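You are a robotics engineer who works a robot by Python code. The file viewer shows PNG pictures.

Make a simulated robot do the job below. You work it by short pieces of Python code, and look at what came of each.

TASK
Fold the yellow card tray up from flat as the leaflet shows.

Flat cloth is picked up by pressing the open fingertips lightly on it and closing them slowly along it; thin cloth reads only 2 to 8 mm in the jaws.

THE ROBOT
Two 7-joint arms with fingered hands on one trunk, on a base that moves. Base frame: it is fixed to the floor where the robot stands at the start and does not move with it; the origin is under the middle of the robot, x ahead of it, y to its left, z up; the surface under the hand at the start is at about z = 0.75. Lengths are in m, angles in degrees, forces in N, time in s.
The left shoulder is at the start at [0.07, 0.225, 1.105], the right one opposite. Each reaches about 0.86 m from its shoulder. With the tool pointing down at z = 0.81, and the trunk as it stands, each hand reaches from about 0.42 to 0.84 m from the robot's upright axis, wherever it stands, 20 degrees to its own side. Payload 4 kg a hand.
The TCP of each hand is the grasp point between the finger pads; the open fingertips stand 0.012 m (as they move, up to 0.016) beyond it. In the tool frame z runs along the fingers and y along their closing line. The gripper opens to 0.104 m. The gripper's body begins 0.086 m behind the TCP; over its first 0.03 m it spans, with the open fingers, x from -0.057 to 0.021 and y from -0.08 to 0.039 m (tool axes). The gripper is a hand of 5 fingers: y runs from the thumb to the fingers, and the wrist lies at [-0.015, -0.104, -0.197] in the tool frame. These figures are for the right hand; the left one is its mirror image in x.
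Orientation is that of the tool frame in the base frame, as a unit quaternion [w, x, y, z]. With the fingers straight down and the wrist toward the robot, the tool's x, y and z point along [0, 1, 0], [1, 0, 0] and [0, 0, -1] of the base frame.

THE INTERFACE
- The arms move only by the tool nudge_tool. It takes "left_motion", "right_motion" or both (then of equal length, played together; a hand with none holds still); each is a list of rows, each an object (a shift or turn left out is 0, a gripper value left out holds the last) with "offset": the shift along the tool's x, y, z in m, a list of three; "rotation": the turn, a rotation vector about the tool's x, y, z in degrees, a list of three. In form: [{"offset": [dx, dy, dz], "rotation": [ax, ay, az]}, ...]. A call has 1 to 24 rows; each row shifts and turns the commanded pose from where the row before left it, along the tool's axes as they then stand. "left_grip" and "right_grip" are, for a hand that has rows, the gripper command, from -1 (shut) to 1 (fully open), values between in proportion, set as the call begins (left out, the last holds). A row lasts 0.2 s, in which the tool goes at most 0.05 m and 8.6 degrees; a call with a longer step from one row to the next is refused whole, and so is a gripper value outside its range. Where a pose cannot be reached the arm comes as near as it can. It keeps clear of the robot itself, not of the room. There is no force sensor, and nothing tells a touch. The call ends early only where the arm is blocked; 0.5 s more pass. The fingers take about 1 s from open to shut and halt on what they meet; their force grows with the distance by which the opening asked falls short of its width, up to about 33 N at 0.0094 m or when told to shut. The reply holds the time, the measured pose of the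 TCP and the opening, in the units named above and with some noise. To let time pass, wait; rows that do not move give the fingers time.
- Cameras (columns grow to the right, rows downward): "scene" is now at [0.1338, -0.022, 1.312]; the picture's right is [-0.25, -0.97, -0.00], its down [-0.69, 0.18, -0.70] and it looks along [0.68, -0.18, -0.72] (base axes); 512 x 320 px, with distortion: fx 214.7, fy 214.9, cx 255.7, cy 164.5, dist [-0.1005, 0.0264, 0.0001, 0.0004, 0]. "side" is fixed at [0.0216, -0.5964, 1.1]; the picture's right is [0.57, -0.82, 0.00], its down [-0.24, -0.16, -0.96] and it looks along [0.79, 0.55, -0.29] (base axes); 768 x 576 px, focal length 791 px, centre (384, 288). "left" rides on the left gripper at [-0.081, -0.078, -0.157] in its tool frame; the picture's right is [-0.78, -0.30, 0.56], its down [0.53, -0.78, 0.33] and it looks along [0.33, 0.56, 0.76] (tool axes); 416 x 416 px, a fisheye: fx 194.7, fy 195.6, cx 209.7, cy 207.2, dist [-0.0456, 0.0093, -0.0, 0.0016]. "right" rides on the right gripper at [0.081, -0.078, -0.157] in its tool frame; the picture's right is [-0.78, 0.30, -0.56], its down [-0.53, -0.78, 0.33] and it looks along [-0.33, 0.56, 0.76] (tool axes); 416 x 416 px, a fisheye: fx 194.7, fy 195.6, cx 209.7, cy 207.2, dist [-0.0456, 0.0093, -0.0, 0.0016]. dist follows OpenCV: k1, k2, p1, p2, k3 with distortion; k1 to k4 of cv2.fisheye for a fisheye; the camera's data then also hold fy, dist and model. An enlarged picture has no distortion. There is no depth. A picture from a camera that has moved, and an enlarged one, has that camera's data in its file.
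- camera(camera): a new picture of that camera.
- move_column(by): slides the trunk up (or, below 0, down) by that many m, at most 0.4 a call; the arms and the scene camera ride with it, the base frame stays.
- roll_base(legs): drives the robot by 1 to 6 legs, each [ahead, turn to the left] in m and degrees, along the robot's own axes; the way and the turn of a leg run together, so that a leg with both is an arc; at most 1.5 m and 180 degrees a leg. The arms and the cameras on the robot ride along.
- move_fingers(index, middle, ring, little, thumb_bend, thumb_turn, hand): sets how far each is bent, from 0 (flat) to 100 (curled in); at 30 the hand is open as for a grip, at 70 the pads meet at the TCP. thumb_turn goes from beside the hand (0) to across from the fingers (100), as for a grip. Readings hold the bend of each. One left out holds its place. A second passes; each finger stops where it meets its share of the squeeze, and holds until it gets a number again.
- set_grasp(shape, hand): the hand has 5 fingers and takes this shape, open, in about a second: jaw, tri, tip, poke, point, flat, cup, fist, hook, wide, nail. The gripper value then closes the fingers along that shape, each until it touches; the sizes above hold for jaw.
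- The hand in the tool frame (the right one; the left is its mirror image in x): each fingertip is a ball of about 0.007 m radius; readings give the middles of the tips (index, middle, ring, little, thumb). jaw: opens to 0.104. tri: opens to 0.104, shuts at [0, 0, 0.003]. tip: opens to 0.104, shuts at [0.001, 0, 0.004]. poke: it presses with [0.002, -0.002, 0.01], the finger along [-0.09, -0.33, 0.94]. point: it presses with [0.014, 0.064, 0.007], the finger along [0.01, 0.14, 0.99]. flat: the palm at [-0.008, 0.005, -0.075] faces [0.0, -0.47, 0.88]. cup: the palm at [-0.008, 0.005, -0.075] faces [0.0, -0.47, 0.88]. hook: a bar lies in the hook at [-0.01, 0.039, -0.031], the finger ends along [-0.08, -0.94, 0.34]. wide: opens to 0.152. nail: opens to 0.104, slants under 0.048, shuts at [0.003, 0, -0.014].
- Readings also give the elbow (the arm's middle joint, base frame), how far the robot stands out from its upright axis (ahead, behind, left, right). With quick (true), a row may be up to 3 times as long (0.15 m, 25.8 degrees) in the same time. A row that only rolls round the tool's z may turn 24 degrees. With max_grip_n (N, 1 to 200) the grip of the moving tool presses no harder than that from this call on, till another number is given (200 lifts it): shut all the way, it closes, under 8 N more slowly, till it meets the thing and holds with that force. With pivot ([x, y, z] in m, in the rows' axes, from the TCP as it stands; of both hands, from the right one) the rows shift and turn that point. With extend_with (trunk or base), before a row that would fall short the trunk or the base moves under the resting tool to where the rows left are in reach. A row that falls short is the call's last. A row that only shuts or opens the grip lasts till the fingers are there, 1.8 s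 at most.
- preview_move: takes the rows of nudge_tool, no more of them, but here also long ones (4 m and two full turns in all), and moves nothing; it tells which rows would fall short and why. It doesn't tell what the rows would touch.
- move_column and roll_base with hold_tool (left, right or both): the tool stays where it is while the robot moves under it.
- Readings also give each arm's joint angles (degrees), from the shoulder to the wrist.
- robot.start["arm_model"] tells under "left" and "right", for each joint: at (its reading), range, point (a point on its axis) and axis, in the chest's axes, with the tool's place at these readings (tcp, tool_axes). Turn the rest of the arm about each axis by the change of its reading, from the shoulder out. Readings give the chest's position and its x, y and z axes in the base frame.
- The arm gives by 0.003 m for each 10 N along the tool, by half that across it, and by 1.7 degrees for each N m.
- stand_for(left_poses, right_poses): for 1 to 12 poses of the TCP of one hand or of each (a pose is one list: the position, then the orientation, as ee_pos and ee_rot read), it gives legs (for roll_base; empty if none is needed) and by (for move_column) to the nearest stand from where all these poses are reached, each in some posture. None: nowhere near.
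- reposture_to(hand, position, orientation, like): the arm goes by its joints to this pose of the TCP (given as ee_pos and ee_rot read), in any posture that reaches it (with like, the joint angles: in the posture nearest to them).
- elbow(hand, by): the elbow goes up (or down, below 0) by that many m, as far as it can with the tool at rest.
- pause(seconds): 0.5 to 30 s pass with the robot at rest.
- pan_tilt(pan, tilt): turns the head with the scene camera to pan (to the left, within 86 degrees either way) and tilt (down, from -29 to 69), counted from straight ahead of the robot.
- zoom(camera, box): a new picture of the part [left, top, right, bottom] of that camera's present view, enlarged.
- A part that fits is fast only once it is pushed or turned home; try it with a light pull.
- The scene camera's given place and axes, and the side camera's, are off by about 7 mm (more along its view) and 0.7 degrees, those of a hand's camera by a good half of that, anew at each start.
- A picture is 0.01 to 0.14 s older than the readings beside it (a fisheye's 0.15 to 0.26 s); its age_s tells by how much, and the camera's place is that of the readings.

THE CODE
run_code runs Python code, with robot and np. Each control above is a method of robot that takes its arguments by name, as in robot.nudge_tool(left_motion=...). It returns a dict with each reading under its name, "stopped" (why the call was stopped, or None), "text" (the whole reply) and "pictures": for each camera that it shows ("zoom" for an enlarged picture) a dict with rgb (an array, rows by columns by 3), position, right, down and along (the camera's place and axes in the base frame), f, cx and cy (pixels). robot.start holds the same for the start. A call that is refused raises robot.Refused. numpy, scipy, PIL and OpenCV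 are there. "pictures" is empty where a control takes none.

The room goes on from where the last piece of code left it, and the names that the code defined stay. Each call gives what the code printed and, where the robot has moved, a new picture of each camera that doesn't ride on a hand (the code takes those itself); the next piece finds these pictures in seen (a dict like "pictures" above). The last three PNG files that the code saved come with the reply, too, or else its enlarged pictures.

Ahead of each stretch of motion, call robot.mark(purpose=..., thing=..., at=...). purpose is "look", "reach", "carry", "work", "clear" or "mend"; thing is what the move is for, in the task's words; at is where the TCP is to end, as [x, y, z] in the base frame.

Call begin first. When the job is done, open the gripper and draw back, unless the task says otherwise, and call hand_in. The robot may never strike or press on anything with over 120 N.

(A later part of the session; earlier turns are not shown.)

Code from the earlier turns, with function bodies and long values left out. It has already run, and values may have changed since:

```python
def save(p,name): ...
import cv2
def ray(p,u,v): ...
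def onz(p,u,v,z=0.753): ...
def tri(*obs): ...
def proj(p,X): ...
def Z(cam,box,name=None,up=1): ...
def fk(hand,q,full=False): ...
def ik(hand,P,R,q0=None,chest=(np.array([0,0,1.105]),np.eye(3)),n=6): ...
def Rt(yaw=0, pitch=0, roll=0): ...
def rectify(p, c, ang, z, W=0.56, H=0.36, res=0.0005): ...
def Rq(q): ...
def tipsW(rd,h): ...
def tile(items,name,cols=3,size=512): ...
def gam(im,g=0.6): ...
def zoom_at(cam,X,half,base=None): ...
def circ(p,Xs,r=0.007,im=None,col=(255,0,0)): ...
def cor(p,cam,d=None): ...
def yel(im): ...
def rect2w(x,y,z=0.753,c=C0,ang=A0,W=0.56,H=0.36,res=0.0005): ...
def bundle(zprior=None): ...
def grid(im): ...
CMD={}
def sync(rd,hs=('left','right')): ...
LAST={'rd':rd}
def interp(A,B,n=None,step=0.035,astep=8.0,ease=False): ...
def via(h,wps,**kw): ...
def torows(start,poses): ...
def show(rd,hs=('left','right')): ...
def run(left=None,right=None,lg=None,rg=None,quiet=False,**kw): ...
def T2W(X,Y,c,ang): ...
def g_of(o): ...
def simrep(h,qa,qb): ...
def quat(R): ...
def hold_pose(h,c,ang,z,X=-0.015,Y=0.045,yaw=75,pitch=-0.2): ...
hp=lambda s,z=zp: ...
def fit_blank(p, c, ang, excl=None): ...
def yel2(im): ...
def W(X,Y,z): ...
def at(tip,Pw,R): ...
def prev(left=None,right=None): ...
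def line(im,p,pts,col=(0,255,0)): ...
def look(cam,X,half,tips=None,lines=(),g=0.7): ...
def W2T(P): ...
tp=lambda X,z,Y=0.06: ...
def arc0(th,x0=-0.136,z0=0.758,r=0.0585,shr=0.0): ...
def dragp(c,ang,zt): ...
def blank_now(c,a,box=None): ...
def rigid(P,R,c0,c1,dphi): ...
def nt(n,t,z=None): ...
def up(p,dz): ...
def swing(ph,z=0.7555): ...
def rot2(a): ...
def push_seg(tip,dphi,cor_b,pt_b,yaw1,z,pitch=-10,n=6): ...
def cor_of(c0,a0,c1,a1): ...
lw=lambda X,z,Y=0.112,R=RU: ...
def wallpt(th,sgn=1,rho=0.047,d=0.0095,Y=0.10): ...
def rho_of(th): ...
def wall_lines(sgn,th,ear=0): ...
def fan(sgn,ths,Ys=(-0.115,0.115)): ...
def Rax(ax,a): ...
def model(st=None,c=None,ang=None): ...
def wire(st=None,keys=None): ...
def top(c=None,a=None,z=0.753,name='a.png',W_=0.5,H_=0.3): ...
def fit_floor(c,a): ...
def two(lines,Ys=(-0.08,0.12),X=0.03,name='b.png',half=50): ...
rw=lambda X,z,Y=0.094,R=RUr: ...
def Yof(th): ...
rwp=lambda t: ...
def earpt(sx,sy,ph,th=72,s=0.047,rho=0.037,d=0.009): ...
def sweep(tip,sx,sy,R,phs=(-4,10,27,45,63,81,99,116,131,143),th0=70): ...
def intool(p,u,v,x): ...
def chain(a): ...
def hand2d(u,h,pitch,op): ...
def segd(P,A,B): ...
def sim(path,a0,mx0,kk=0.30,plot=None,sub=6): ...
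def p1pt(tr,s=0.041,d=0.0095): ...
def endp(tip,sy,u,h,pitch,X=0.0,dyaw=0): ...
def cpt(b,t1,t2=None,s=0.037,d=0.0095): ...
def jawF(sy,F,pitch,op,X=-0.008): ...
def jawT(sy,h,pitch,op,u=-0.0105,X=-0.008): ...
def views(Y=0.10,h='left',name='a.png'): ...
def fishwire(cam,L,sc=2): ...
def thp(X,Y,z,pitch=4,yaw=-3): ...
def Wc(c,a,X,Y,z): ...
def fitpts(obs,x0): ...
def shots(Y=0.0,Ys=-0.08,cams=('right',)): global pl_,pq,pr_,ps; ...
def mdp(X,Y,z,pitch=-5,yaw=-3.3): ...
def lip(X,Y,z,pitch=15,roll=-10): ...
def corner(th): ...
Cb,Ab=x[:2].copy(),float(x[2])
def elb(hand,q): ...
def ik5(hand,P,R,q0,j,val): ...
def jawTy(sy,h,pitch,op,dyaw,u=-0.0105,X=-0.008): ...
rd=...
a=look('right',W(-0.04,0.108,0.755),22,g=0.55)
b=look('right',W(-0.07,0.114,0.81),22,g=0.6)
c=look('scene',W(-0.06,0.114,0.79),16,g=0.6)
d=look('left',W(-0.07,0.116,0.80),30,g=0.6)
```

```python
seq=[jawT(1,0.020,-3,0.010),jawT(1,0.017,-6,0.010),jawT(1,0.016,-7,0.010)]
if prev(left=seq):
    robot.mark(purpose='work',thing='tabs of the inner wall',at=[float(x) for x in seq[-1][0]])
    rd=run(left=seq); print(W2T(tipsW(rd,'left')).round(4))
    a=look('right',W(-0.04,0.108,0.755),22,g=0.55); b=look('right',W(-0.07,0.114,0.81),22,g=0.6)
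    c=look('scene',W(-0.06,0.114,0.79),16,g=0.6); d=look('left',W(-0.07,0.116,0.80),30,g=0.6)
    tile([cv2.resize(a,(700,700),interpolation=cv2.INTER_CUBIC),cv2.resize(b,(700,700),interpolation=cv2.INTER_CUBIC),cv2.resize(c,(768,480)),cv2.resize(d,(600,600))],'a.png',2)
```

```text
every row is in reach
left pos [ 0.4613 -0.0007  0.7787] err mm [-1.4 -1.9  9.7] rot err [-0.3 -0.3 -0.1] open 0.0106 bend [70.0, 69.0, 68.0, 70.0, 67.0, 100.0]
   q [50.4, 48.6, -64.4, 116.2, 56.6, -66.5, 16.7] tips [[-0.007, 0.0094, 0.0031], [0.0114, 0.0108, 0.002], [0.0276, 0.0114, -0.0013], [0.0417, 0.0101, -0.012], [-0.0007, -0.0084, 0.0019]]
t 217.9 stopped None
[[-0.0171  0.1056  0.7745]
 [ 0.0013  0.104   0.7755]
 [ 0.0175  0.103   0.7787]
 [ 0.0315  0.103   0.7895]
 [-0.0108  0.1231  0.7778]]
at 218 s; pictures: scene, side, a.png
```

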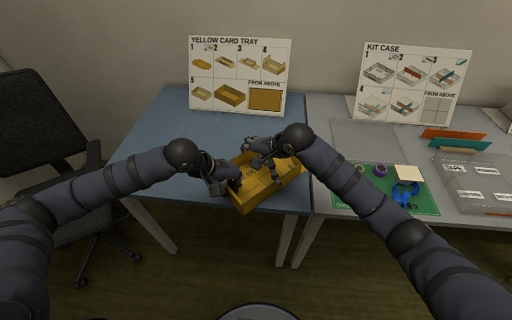

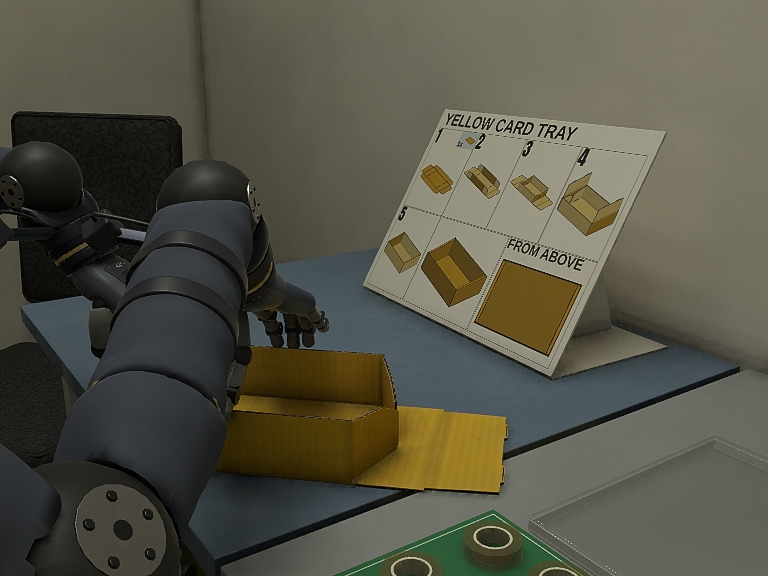

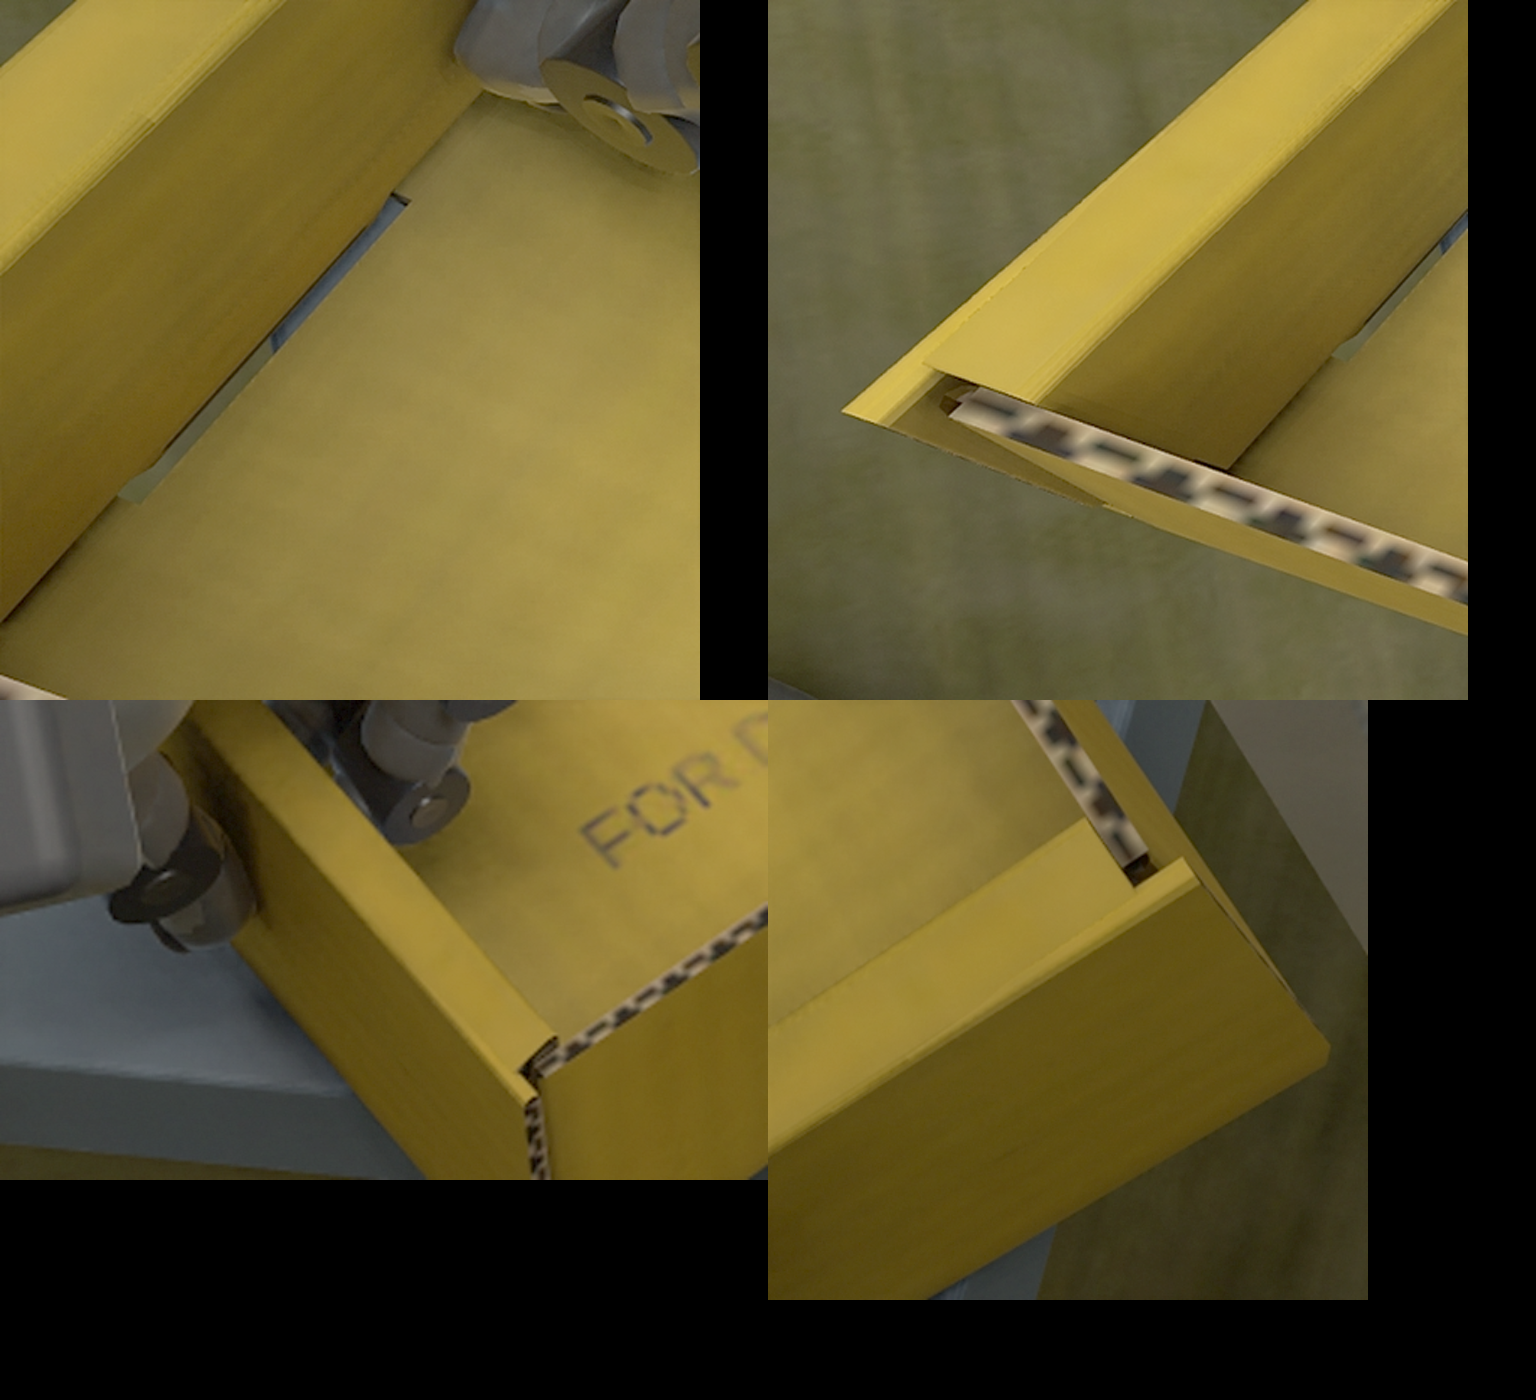

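```python
print([k for k in rd.keys()])
seq=[jawT(1,0.024,-3,0.010),jawT(1,0.026,0,0.010)]
robot.mark(purpose='clear',thing='inner wall of the yellow card tray',at=[float(x) for x in seq[-1][0]])
rd=run(left=seq+[seq[-1]],lg=g_of(0.034)); print(W2T(tipsW(rd,'left')).round(4))
a=look('right',W(-0.04,0.108,0.755),22,g=0.55); b=look('right',W(-0.03,0.114,0.79),60,g=0.6)
c=look('scene',W(-0.06,0.114,0.79),16,g=0.6); d=look('left',W(-0.07,0.116,0.80),30,g=0.6)
tile([cv2.resize(a,(700,700),interpolation=cv2.INTER_CUBIC),cv2.resize(b,(700,700),interpolation=cv2.INTER_CUBIC),cv2.resize(c,(768,480)),cv2.resize(d,(600,600))],'a.png',2)
```

```text
['stopped', 'text', 'time_s', 'left_ee_pos', 'left_ee_rot', 'left_opening', 'left_shape', 'left_bend', 'left_fingertips', 'left_joint angles', 'left_elbow', 'right_ee_pos', 'right_ee_rot', 'right_opening', 'right_shape', 'right_bend', 'right_fingertips', 'right_joint angles', 'right_elbow', "left joints allow a turn about the tool's z of", 'trunk travel left (down, up)', 'robot x, y, heading', 'stands out', 'chest position', 'chest axes', 'head pan, tilt', 'pictures']
left pos [ 0.4629 -0.0001  0.7813] err mm [ 0.3 -1.6  0.8] rot err [-0.1  0.1 -0.4] open 0.0352 bend [57.0, 56.0, 56.0, 57.0, 56.0, 100.0]
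   q [46.6, 52.5, -62.6, 119.5, 53.9, -58.4, 16.9] tips [[-0.0065, 0.0253, 0.0037], [0.0113, 0.0239, 0.003], [0.028, 0.0249, 0.0002], [0.0424, 0.0262, -0.0119], [0.0001, -0.0253, 0.0025]]
t 219.8 stopped None
[[-0.0151  0.0892  0.7777]
 [ 0.0027  0.0904  0.7783]
 [ 0.0194  0.0893  0.7811]
 [ 0.0338  0.0879  0.7931]
 [-0.0081  0.1397  0.7788]]
at 220 s; pictures: scene, side, a.png
```

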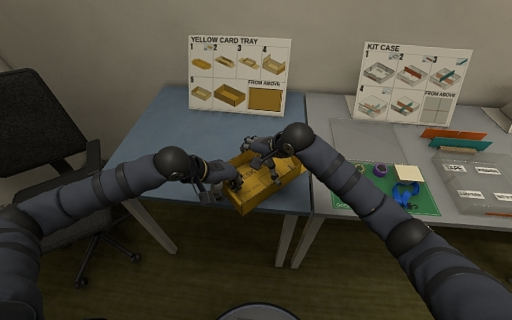

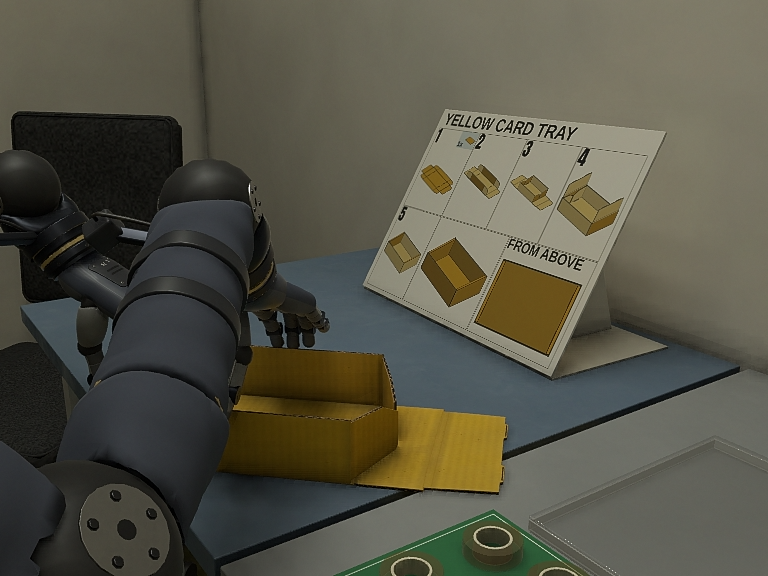

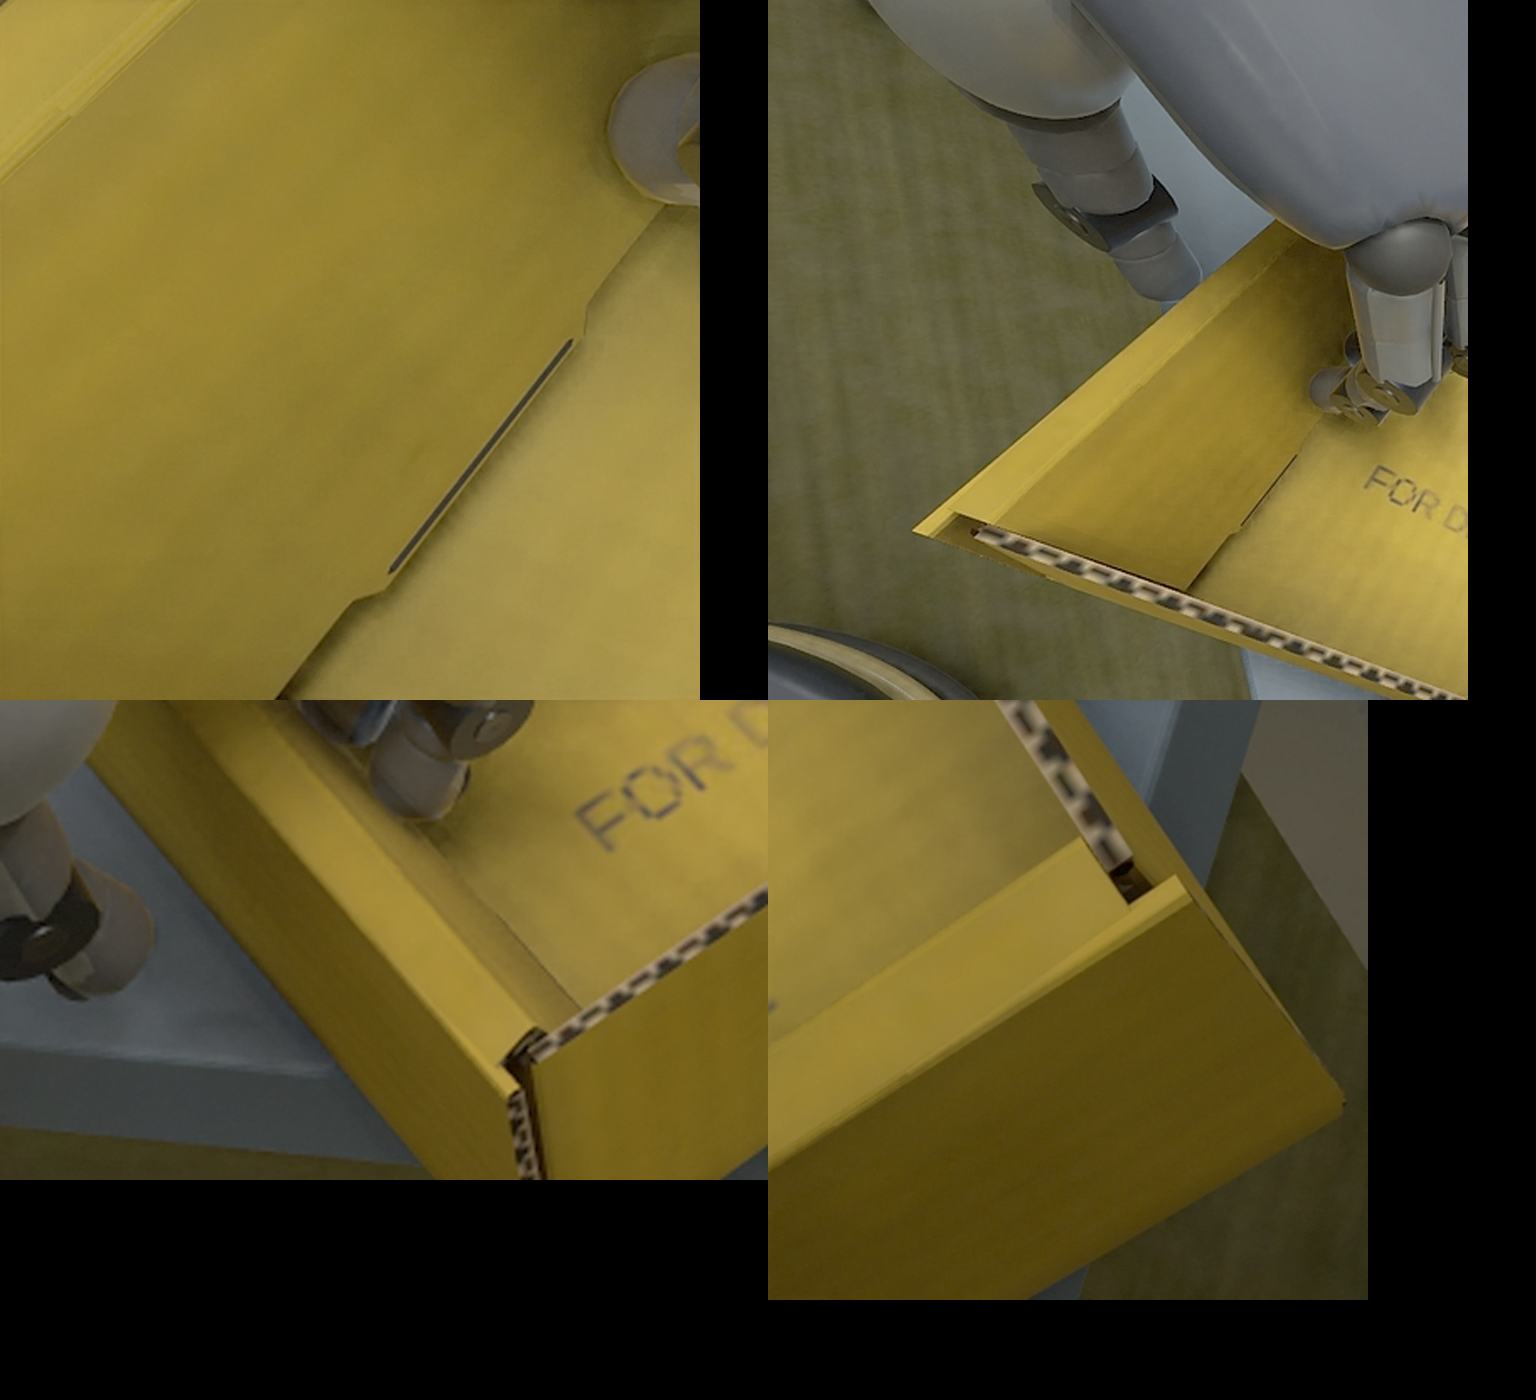

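```python
XP=0.012
seq=[jawT(1,0.026,0,0.010,u=-0.009,X=0.002),jawT(1,0.025,0,0.010,u=-0.009,X=XP)]
robot.mark(purpose='mend',thing='inner wall of the yellow card tray',at=[float(x) for x in seq[-1][0]])
rd=run(left=seq,quiet=True)
rd=run(left=[seq[-1]],lg=-1,max_grip_n=18); print(W2T(tipsW(rd,'left')).round(4))
rd=LAST['rd']; CP=np.array(rd['chest position']); CA=np.array(rd['chest axes']).T
PK=np.array([0.002,-0.002,0.010])
def pk(X,Y,z,pitch=30,yaw=5): return at(PK,W(X,Y,z),Rt(Ab+yaw,pitch))
for pit,yw in ((30,5),(30,0),(35,0),(25,0),(30,15)):
    q,e=ik5('right',*pk(-0.035,0.11,0.815,pit,yw),np.array(rd['right_joint angles']),2,-45); print(pit,yw,q.round(0),round(e,1))
a=look('right',W(-0.04,0.108,0.755),22,g=0.55); b=look('right',W(-0.03,0.114,0.79),60,g=0.6)
L=[np.array([W(-0.0735,0.1095,0.8135),W(0.0735,0.1095,0.8135)]),np.array([W(-0.0775,0.119,0.8135),W(0.0775,0.119,0.8135)])]
c=look('scene',W(-0.05,0.114,0.80),16,None,L,g=0.6); d=look('left',W(-0.06,0.116,0.81),40,None,L,g=0.6)
tile([cv2.resize(a,(700,700),interpolation=cv2.INTER_CUBIC),cv2.resize(b,(700,700),interpolation=cv2.INTER_CUBIC),cv2.resize(c,(768,480)),cv2.resize(d,(600,600))],'a.png',2)
```

```text
left pos [0.4822 0.0085 0.7795] err mm [0.7 0.2 0. ] rot err [ 0.   0.  -0.3] open 0.0235 bend [59.0, 58.0, 58.0, 61.0, 64.0, 100.0]
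   q [47.3, 53.2, -62.2, 116.2, 57.2, -57.0, 12.9] tips [[-0.0059, 0.0229, 0.0033], [0.0113, 0.023, 0.0039], [0.0278, 0.0233, -0.0001], [0.0424, 0.0212, -0.0121], [-0.0001, -0.0105, 0.0028]]
t 222.4 stopped None
[[0.0067 0.0915 0.7762]
 [0.0239 0.0913 0.7756]
 [0.0404 0.0909 0.7796]
 [0.055  0.0929 0.7916]
 [0.0127 0.1249 0.7767]]
30 5 [ 17.  10. -45. 118.  17. -55.   5.] 0.0
30 0 [ 14.   7. -45. 119.   8. -57.   8.] 0.0
35 0 [ 11.   9. -45. 120.   7. -49.   8.] 0.0
25 0 [ 17.   5. -45. 119.  10. -65.   8.] 0.0
30 15 [ 22.  14. -45. 115.  34. -52.  -5.] 0.0
at 223 s; pictures: scene, side, a.png
```

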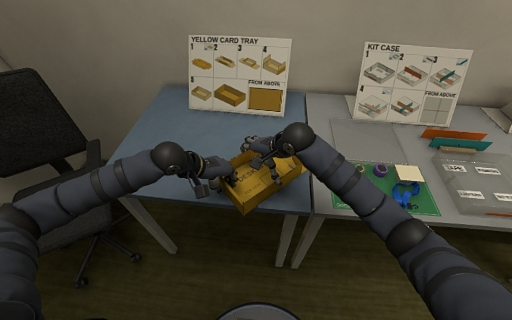

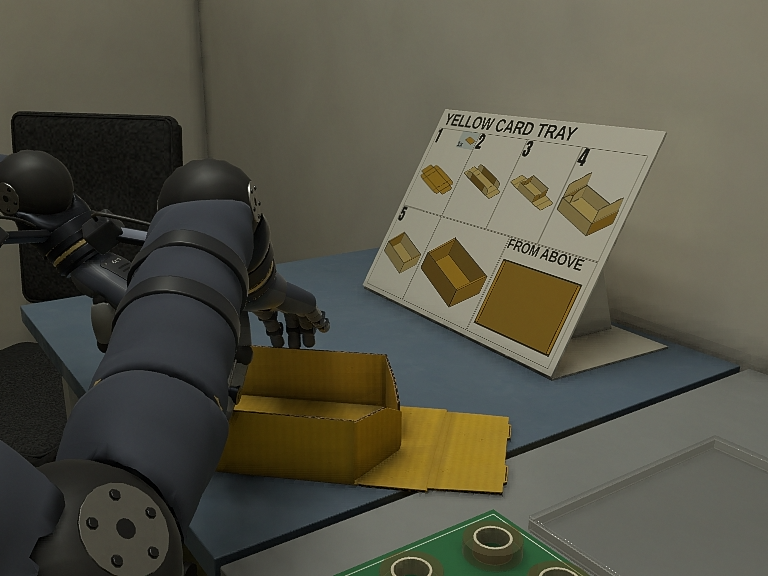

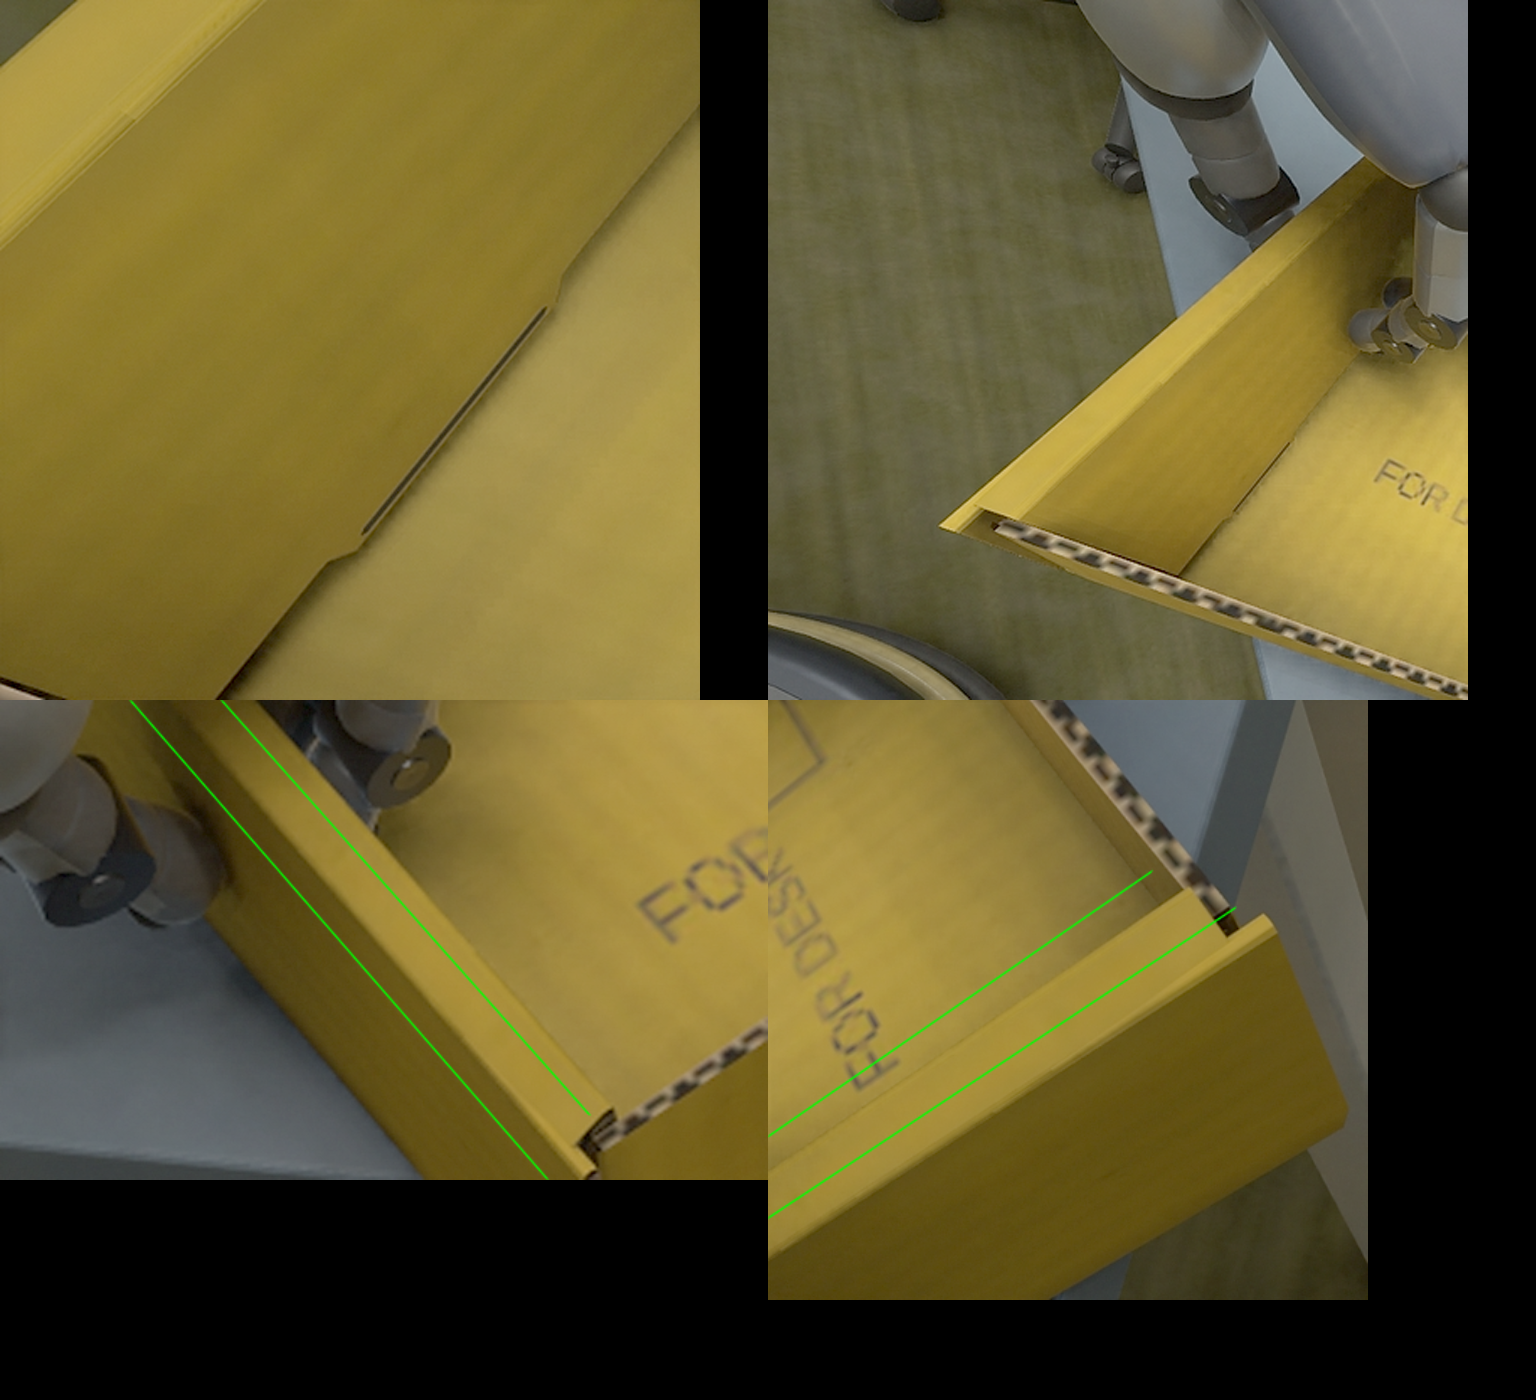

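```python
p=jawT(1,0.0235,0,0.010,u=-0.009,X=XP)
rd=run(left=[p,p,p],lg=-1,max_grip_n=200); print(W2T(tipsW(rd,'left')).round(4))
pa=cor(zoom_at('right',W(-0.05,0.112,0.79),45),'right'); pb=cor(zoom_at('scene',W(-0.05,0.114,0.80),16),'scene')
tile([cv2.resize(gam(pa['rgb'],0.6),None,fx=2,fy=2,interpolation=cv2.INTER_CUBIC)],'a.png',1)
tile([cv2.resize(gam(pb['rgb'],0.6),None,fx=2,fy=2,interpolation=cv2.INTER_CUBIC)],'b.png',1)
```

```text
left pos [0.4805 0.0095 0.7774] err mm [-1.   1.2 -0.6] rot err [ 0.1  0.1 -0.3] open 0.0158 bend [65.0, 65.0, 64.0, 65.0, 69.0, 100.0]
   q [47.0, 53.4, -62.2, 116.2, 57.0, -56.8, 12.8] tips [[-0.0058, 0.0146, 0.0018], [0.0108, 0.0157, 0.0022], [0.0279, 0.0156, -0.0008], [0.0427, 0.0168, -0.0124], [0.0001, -0.003, -0.0002]]
t 223.8 stopped None
[[0.0057 0.1014 0.7756]
 [0.0223 0.1002 0.7751]
 [0.0394 0.1002 0.7781]
 [0.0542 0.0989 0.7897]
 [0.0117 0.119  0.7776]]
at 224 s; pictures: scene, side, a.png, b.png
```

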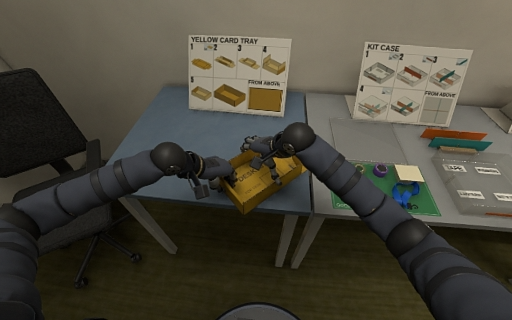

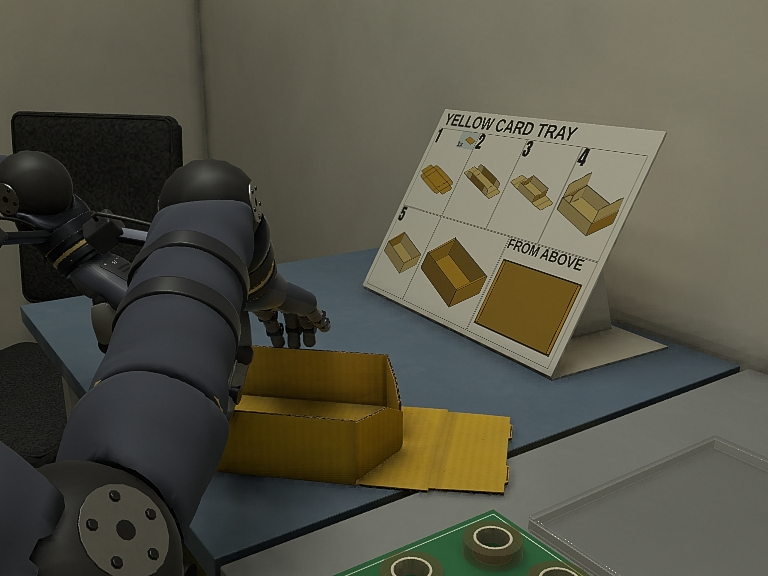

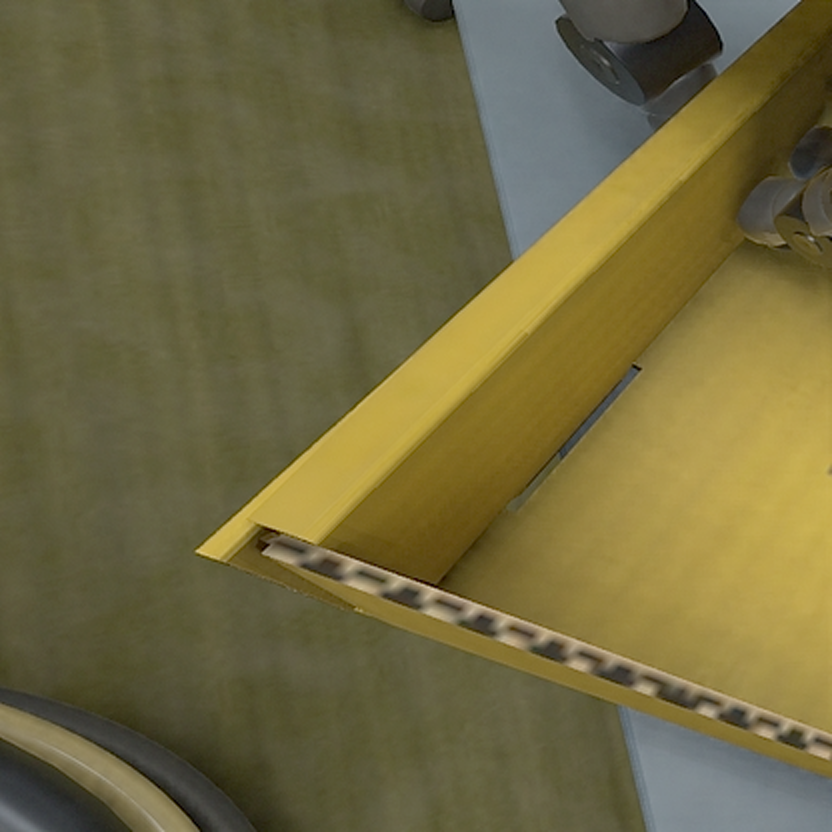

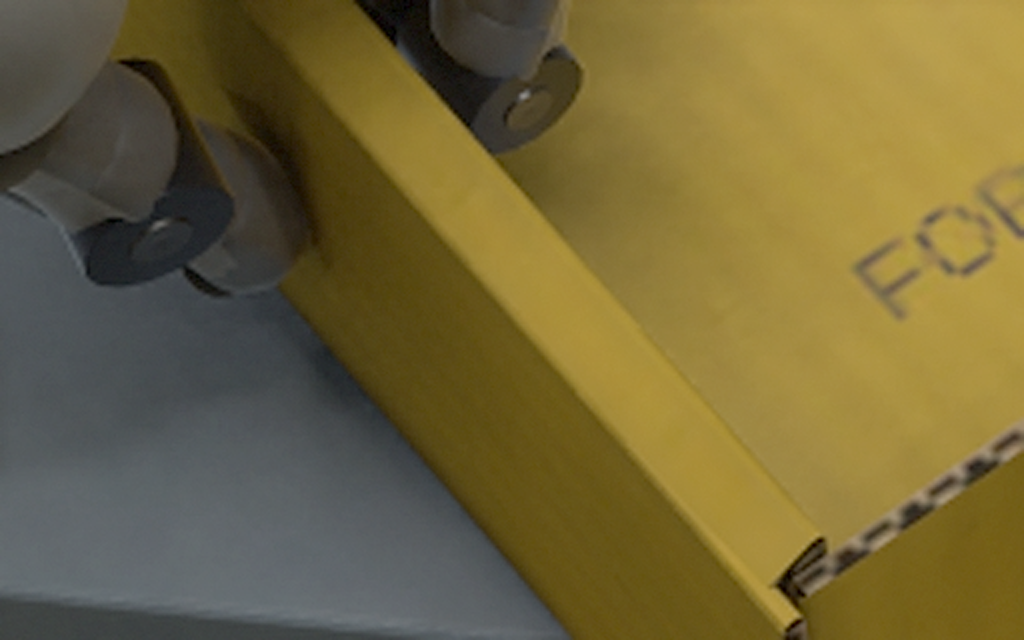

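```python
print('slot',W2T(np.array([onz(pa,640/2,368/2,0.753),onz(pa,512/2,512/2,0.753)])).round(4))
for z in (0.813,0.816):
    print(z,'right',W2T(np.array([onz(pa,252/2,520/2,z),onz(pa,316/2,543/2,z),onz(pa,535/2,335/2,z),onz(pa,500/2,275/2,z)])).round(4).tolist())
    print(z,'scene',W2T(np.array([onz(pb,778/2,585/2,z),onz(pb,824/2,538/2,z),onz(pb,497/2,160/2,z),onz(pb,450/2,250/2,z)])).round(4).tolist())
c0=CMD['right']
pr=via('right',[up(c0,0.022),(W(-0.045,0.015,0.852),Rt(Ab+2,14))])
print(len(pr))
if prev(right=pr):
    robot.mark(purpose='reach',thing='top of the inner wall',at=[float(x) for x in pk(-0.035,0.106,0.825)[0]])
    rd=run(right=pr)
    rd=robot.set_grasp(shape='poke',hand='right'); LAST['rd']=rd; show(rd,['right','left'])
```

```text
slot [[-0.0246  0.1049  0.753 ]
 [-0.0566  0.1053  0.753 ]]
0.813 right [[-0.074, 0.1123, 0.813], [-0.0739, 0.1065, 0.813], [-0.0441, 0.1057, 0.813], [-0.0392, 0.1134, 0.813]]
0.813 scene [[-0.0756, 0.1118, 0.813], [-0.0743, 0.1054, 0.813], [-0.0194, 0.1045, 0.813], [-0.0252, 0.1142, 0.813]]
0.816 right [[-0.0741, 0.1113, 0.816], [-0.0741, 0.1057, 0.816], [-0.045, 0.1049, 0.816], [-0.0401, 0.1124, 0.816]]
0.816 scene [[-0.0771, 0.1127, 0.816], [-0.0759, 0.1064, 0.816], [-0.0213, 0.1055, 0.816], [-0.027, 0.1151, 0.816]]
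3
every row is in reach
right pos [ 0.4698 -0.108   0.8525] err mm [-0.5 -2.2  0.5] rot err [-0.2 -0.4  0. ] open 0.1516 bend [14.0, 16.0, 13.0, 0.0, 0.0, 100.0]
   q [41.3, 20.4, -48.8, 112.7, 35.8, -70.2, 15.6] tips [[0.0066, 0.0828, -0.0152], [-0.0114, 0.0829, -0.0132], [-0.0273, 0.084, -0.0171], [-0.0462, 0.0773, -0.0376], [0.0001, -0.0826, -0.015]]
t 224.9 stopped None
right pos [ 0.4701 -0.108   0.8522] err mm [-0.2 -2.2  0.2] rot err [-0.3 -0.1  0.2] open 0.0 bend [66.0, 92.0, 93.0, 93.0, 100.0, 96.0]
   q [41.4, 20.3, -48.8, 112.5, 36.0, -70.3, 15.6] tips [[0.002, 0.0056, 0.0057], [-0.0086, -0.004, -0.045], [-0.0247, -0.0071, -0.0511], [-0.0399, -0.0096, -0.0578], [0.0099, -0.0003, -0.039]]
left pos [0.4824 0.0075 0.777 ] err mm [ 0.9 -0.8 -1. ] rot err [-0.2  0.1 -0.2] open 0.0148 bend [64.0, 65.0, 65.0, 66.0, 72.0, 100.0]
   q [47.1, 53.2, -62.2, 116.1, 57.0, -56.7, 12.9] tips [[-0.0074, 0.0163, 0.0037], [0.0107, 0.0161, 0.0012], [0.0277, 0.0153, -0.0002], [0.0422, 0.0147, -0.0135], [-0.0012, -0.0025, -0.001]]
t 226.5 stopped None
at 226 s; pictures: scene, side
```

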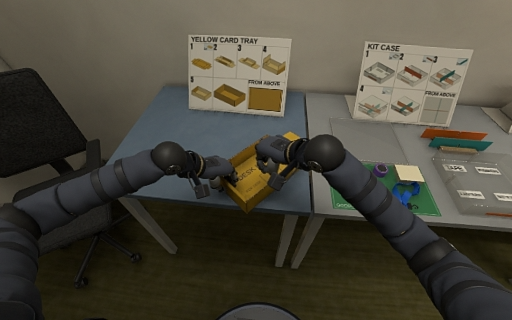

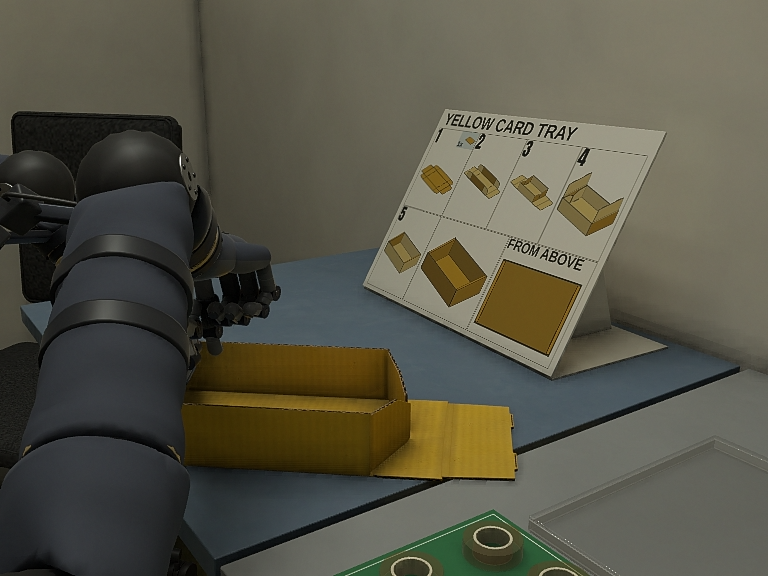

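```python
shots(0.04)
```

```text
at 226 s; pictures: a.png, b.png, c.png
```

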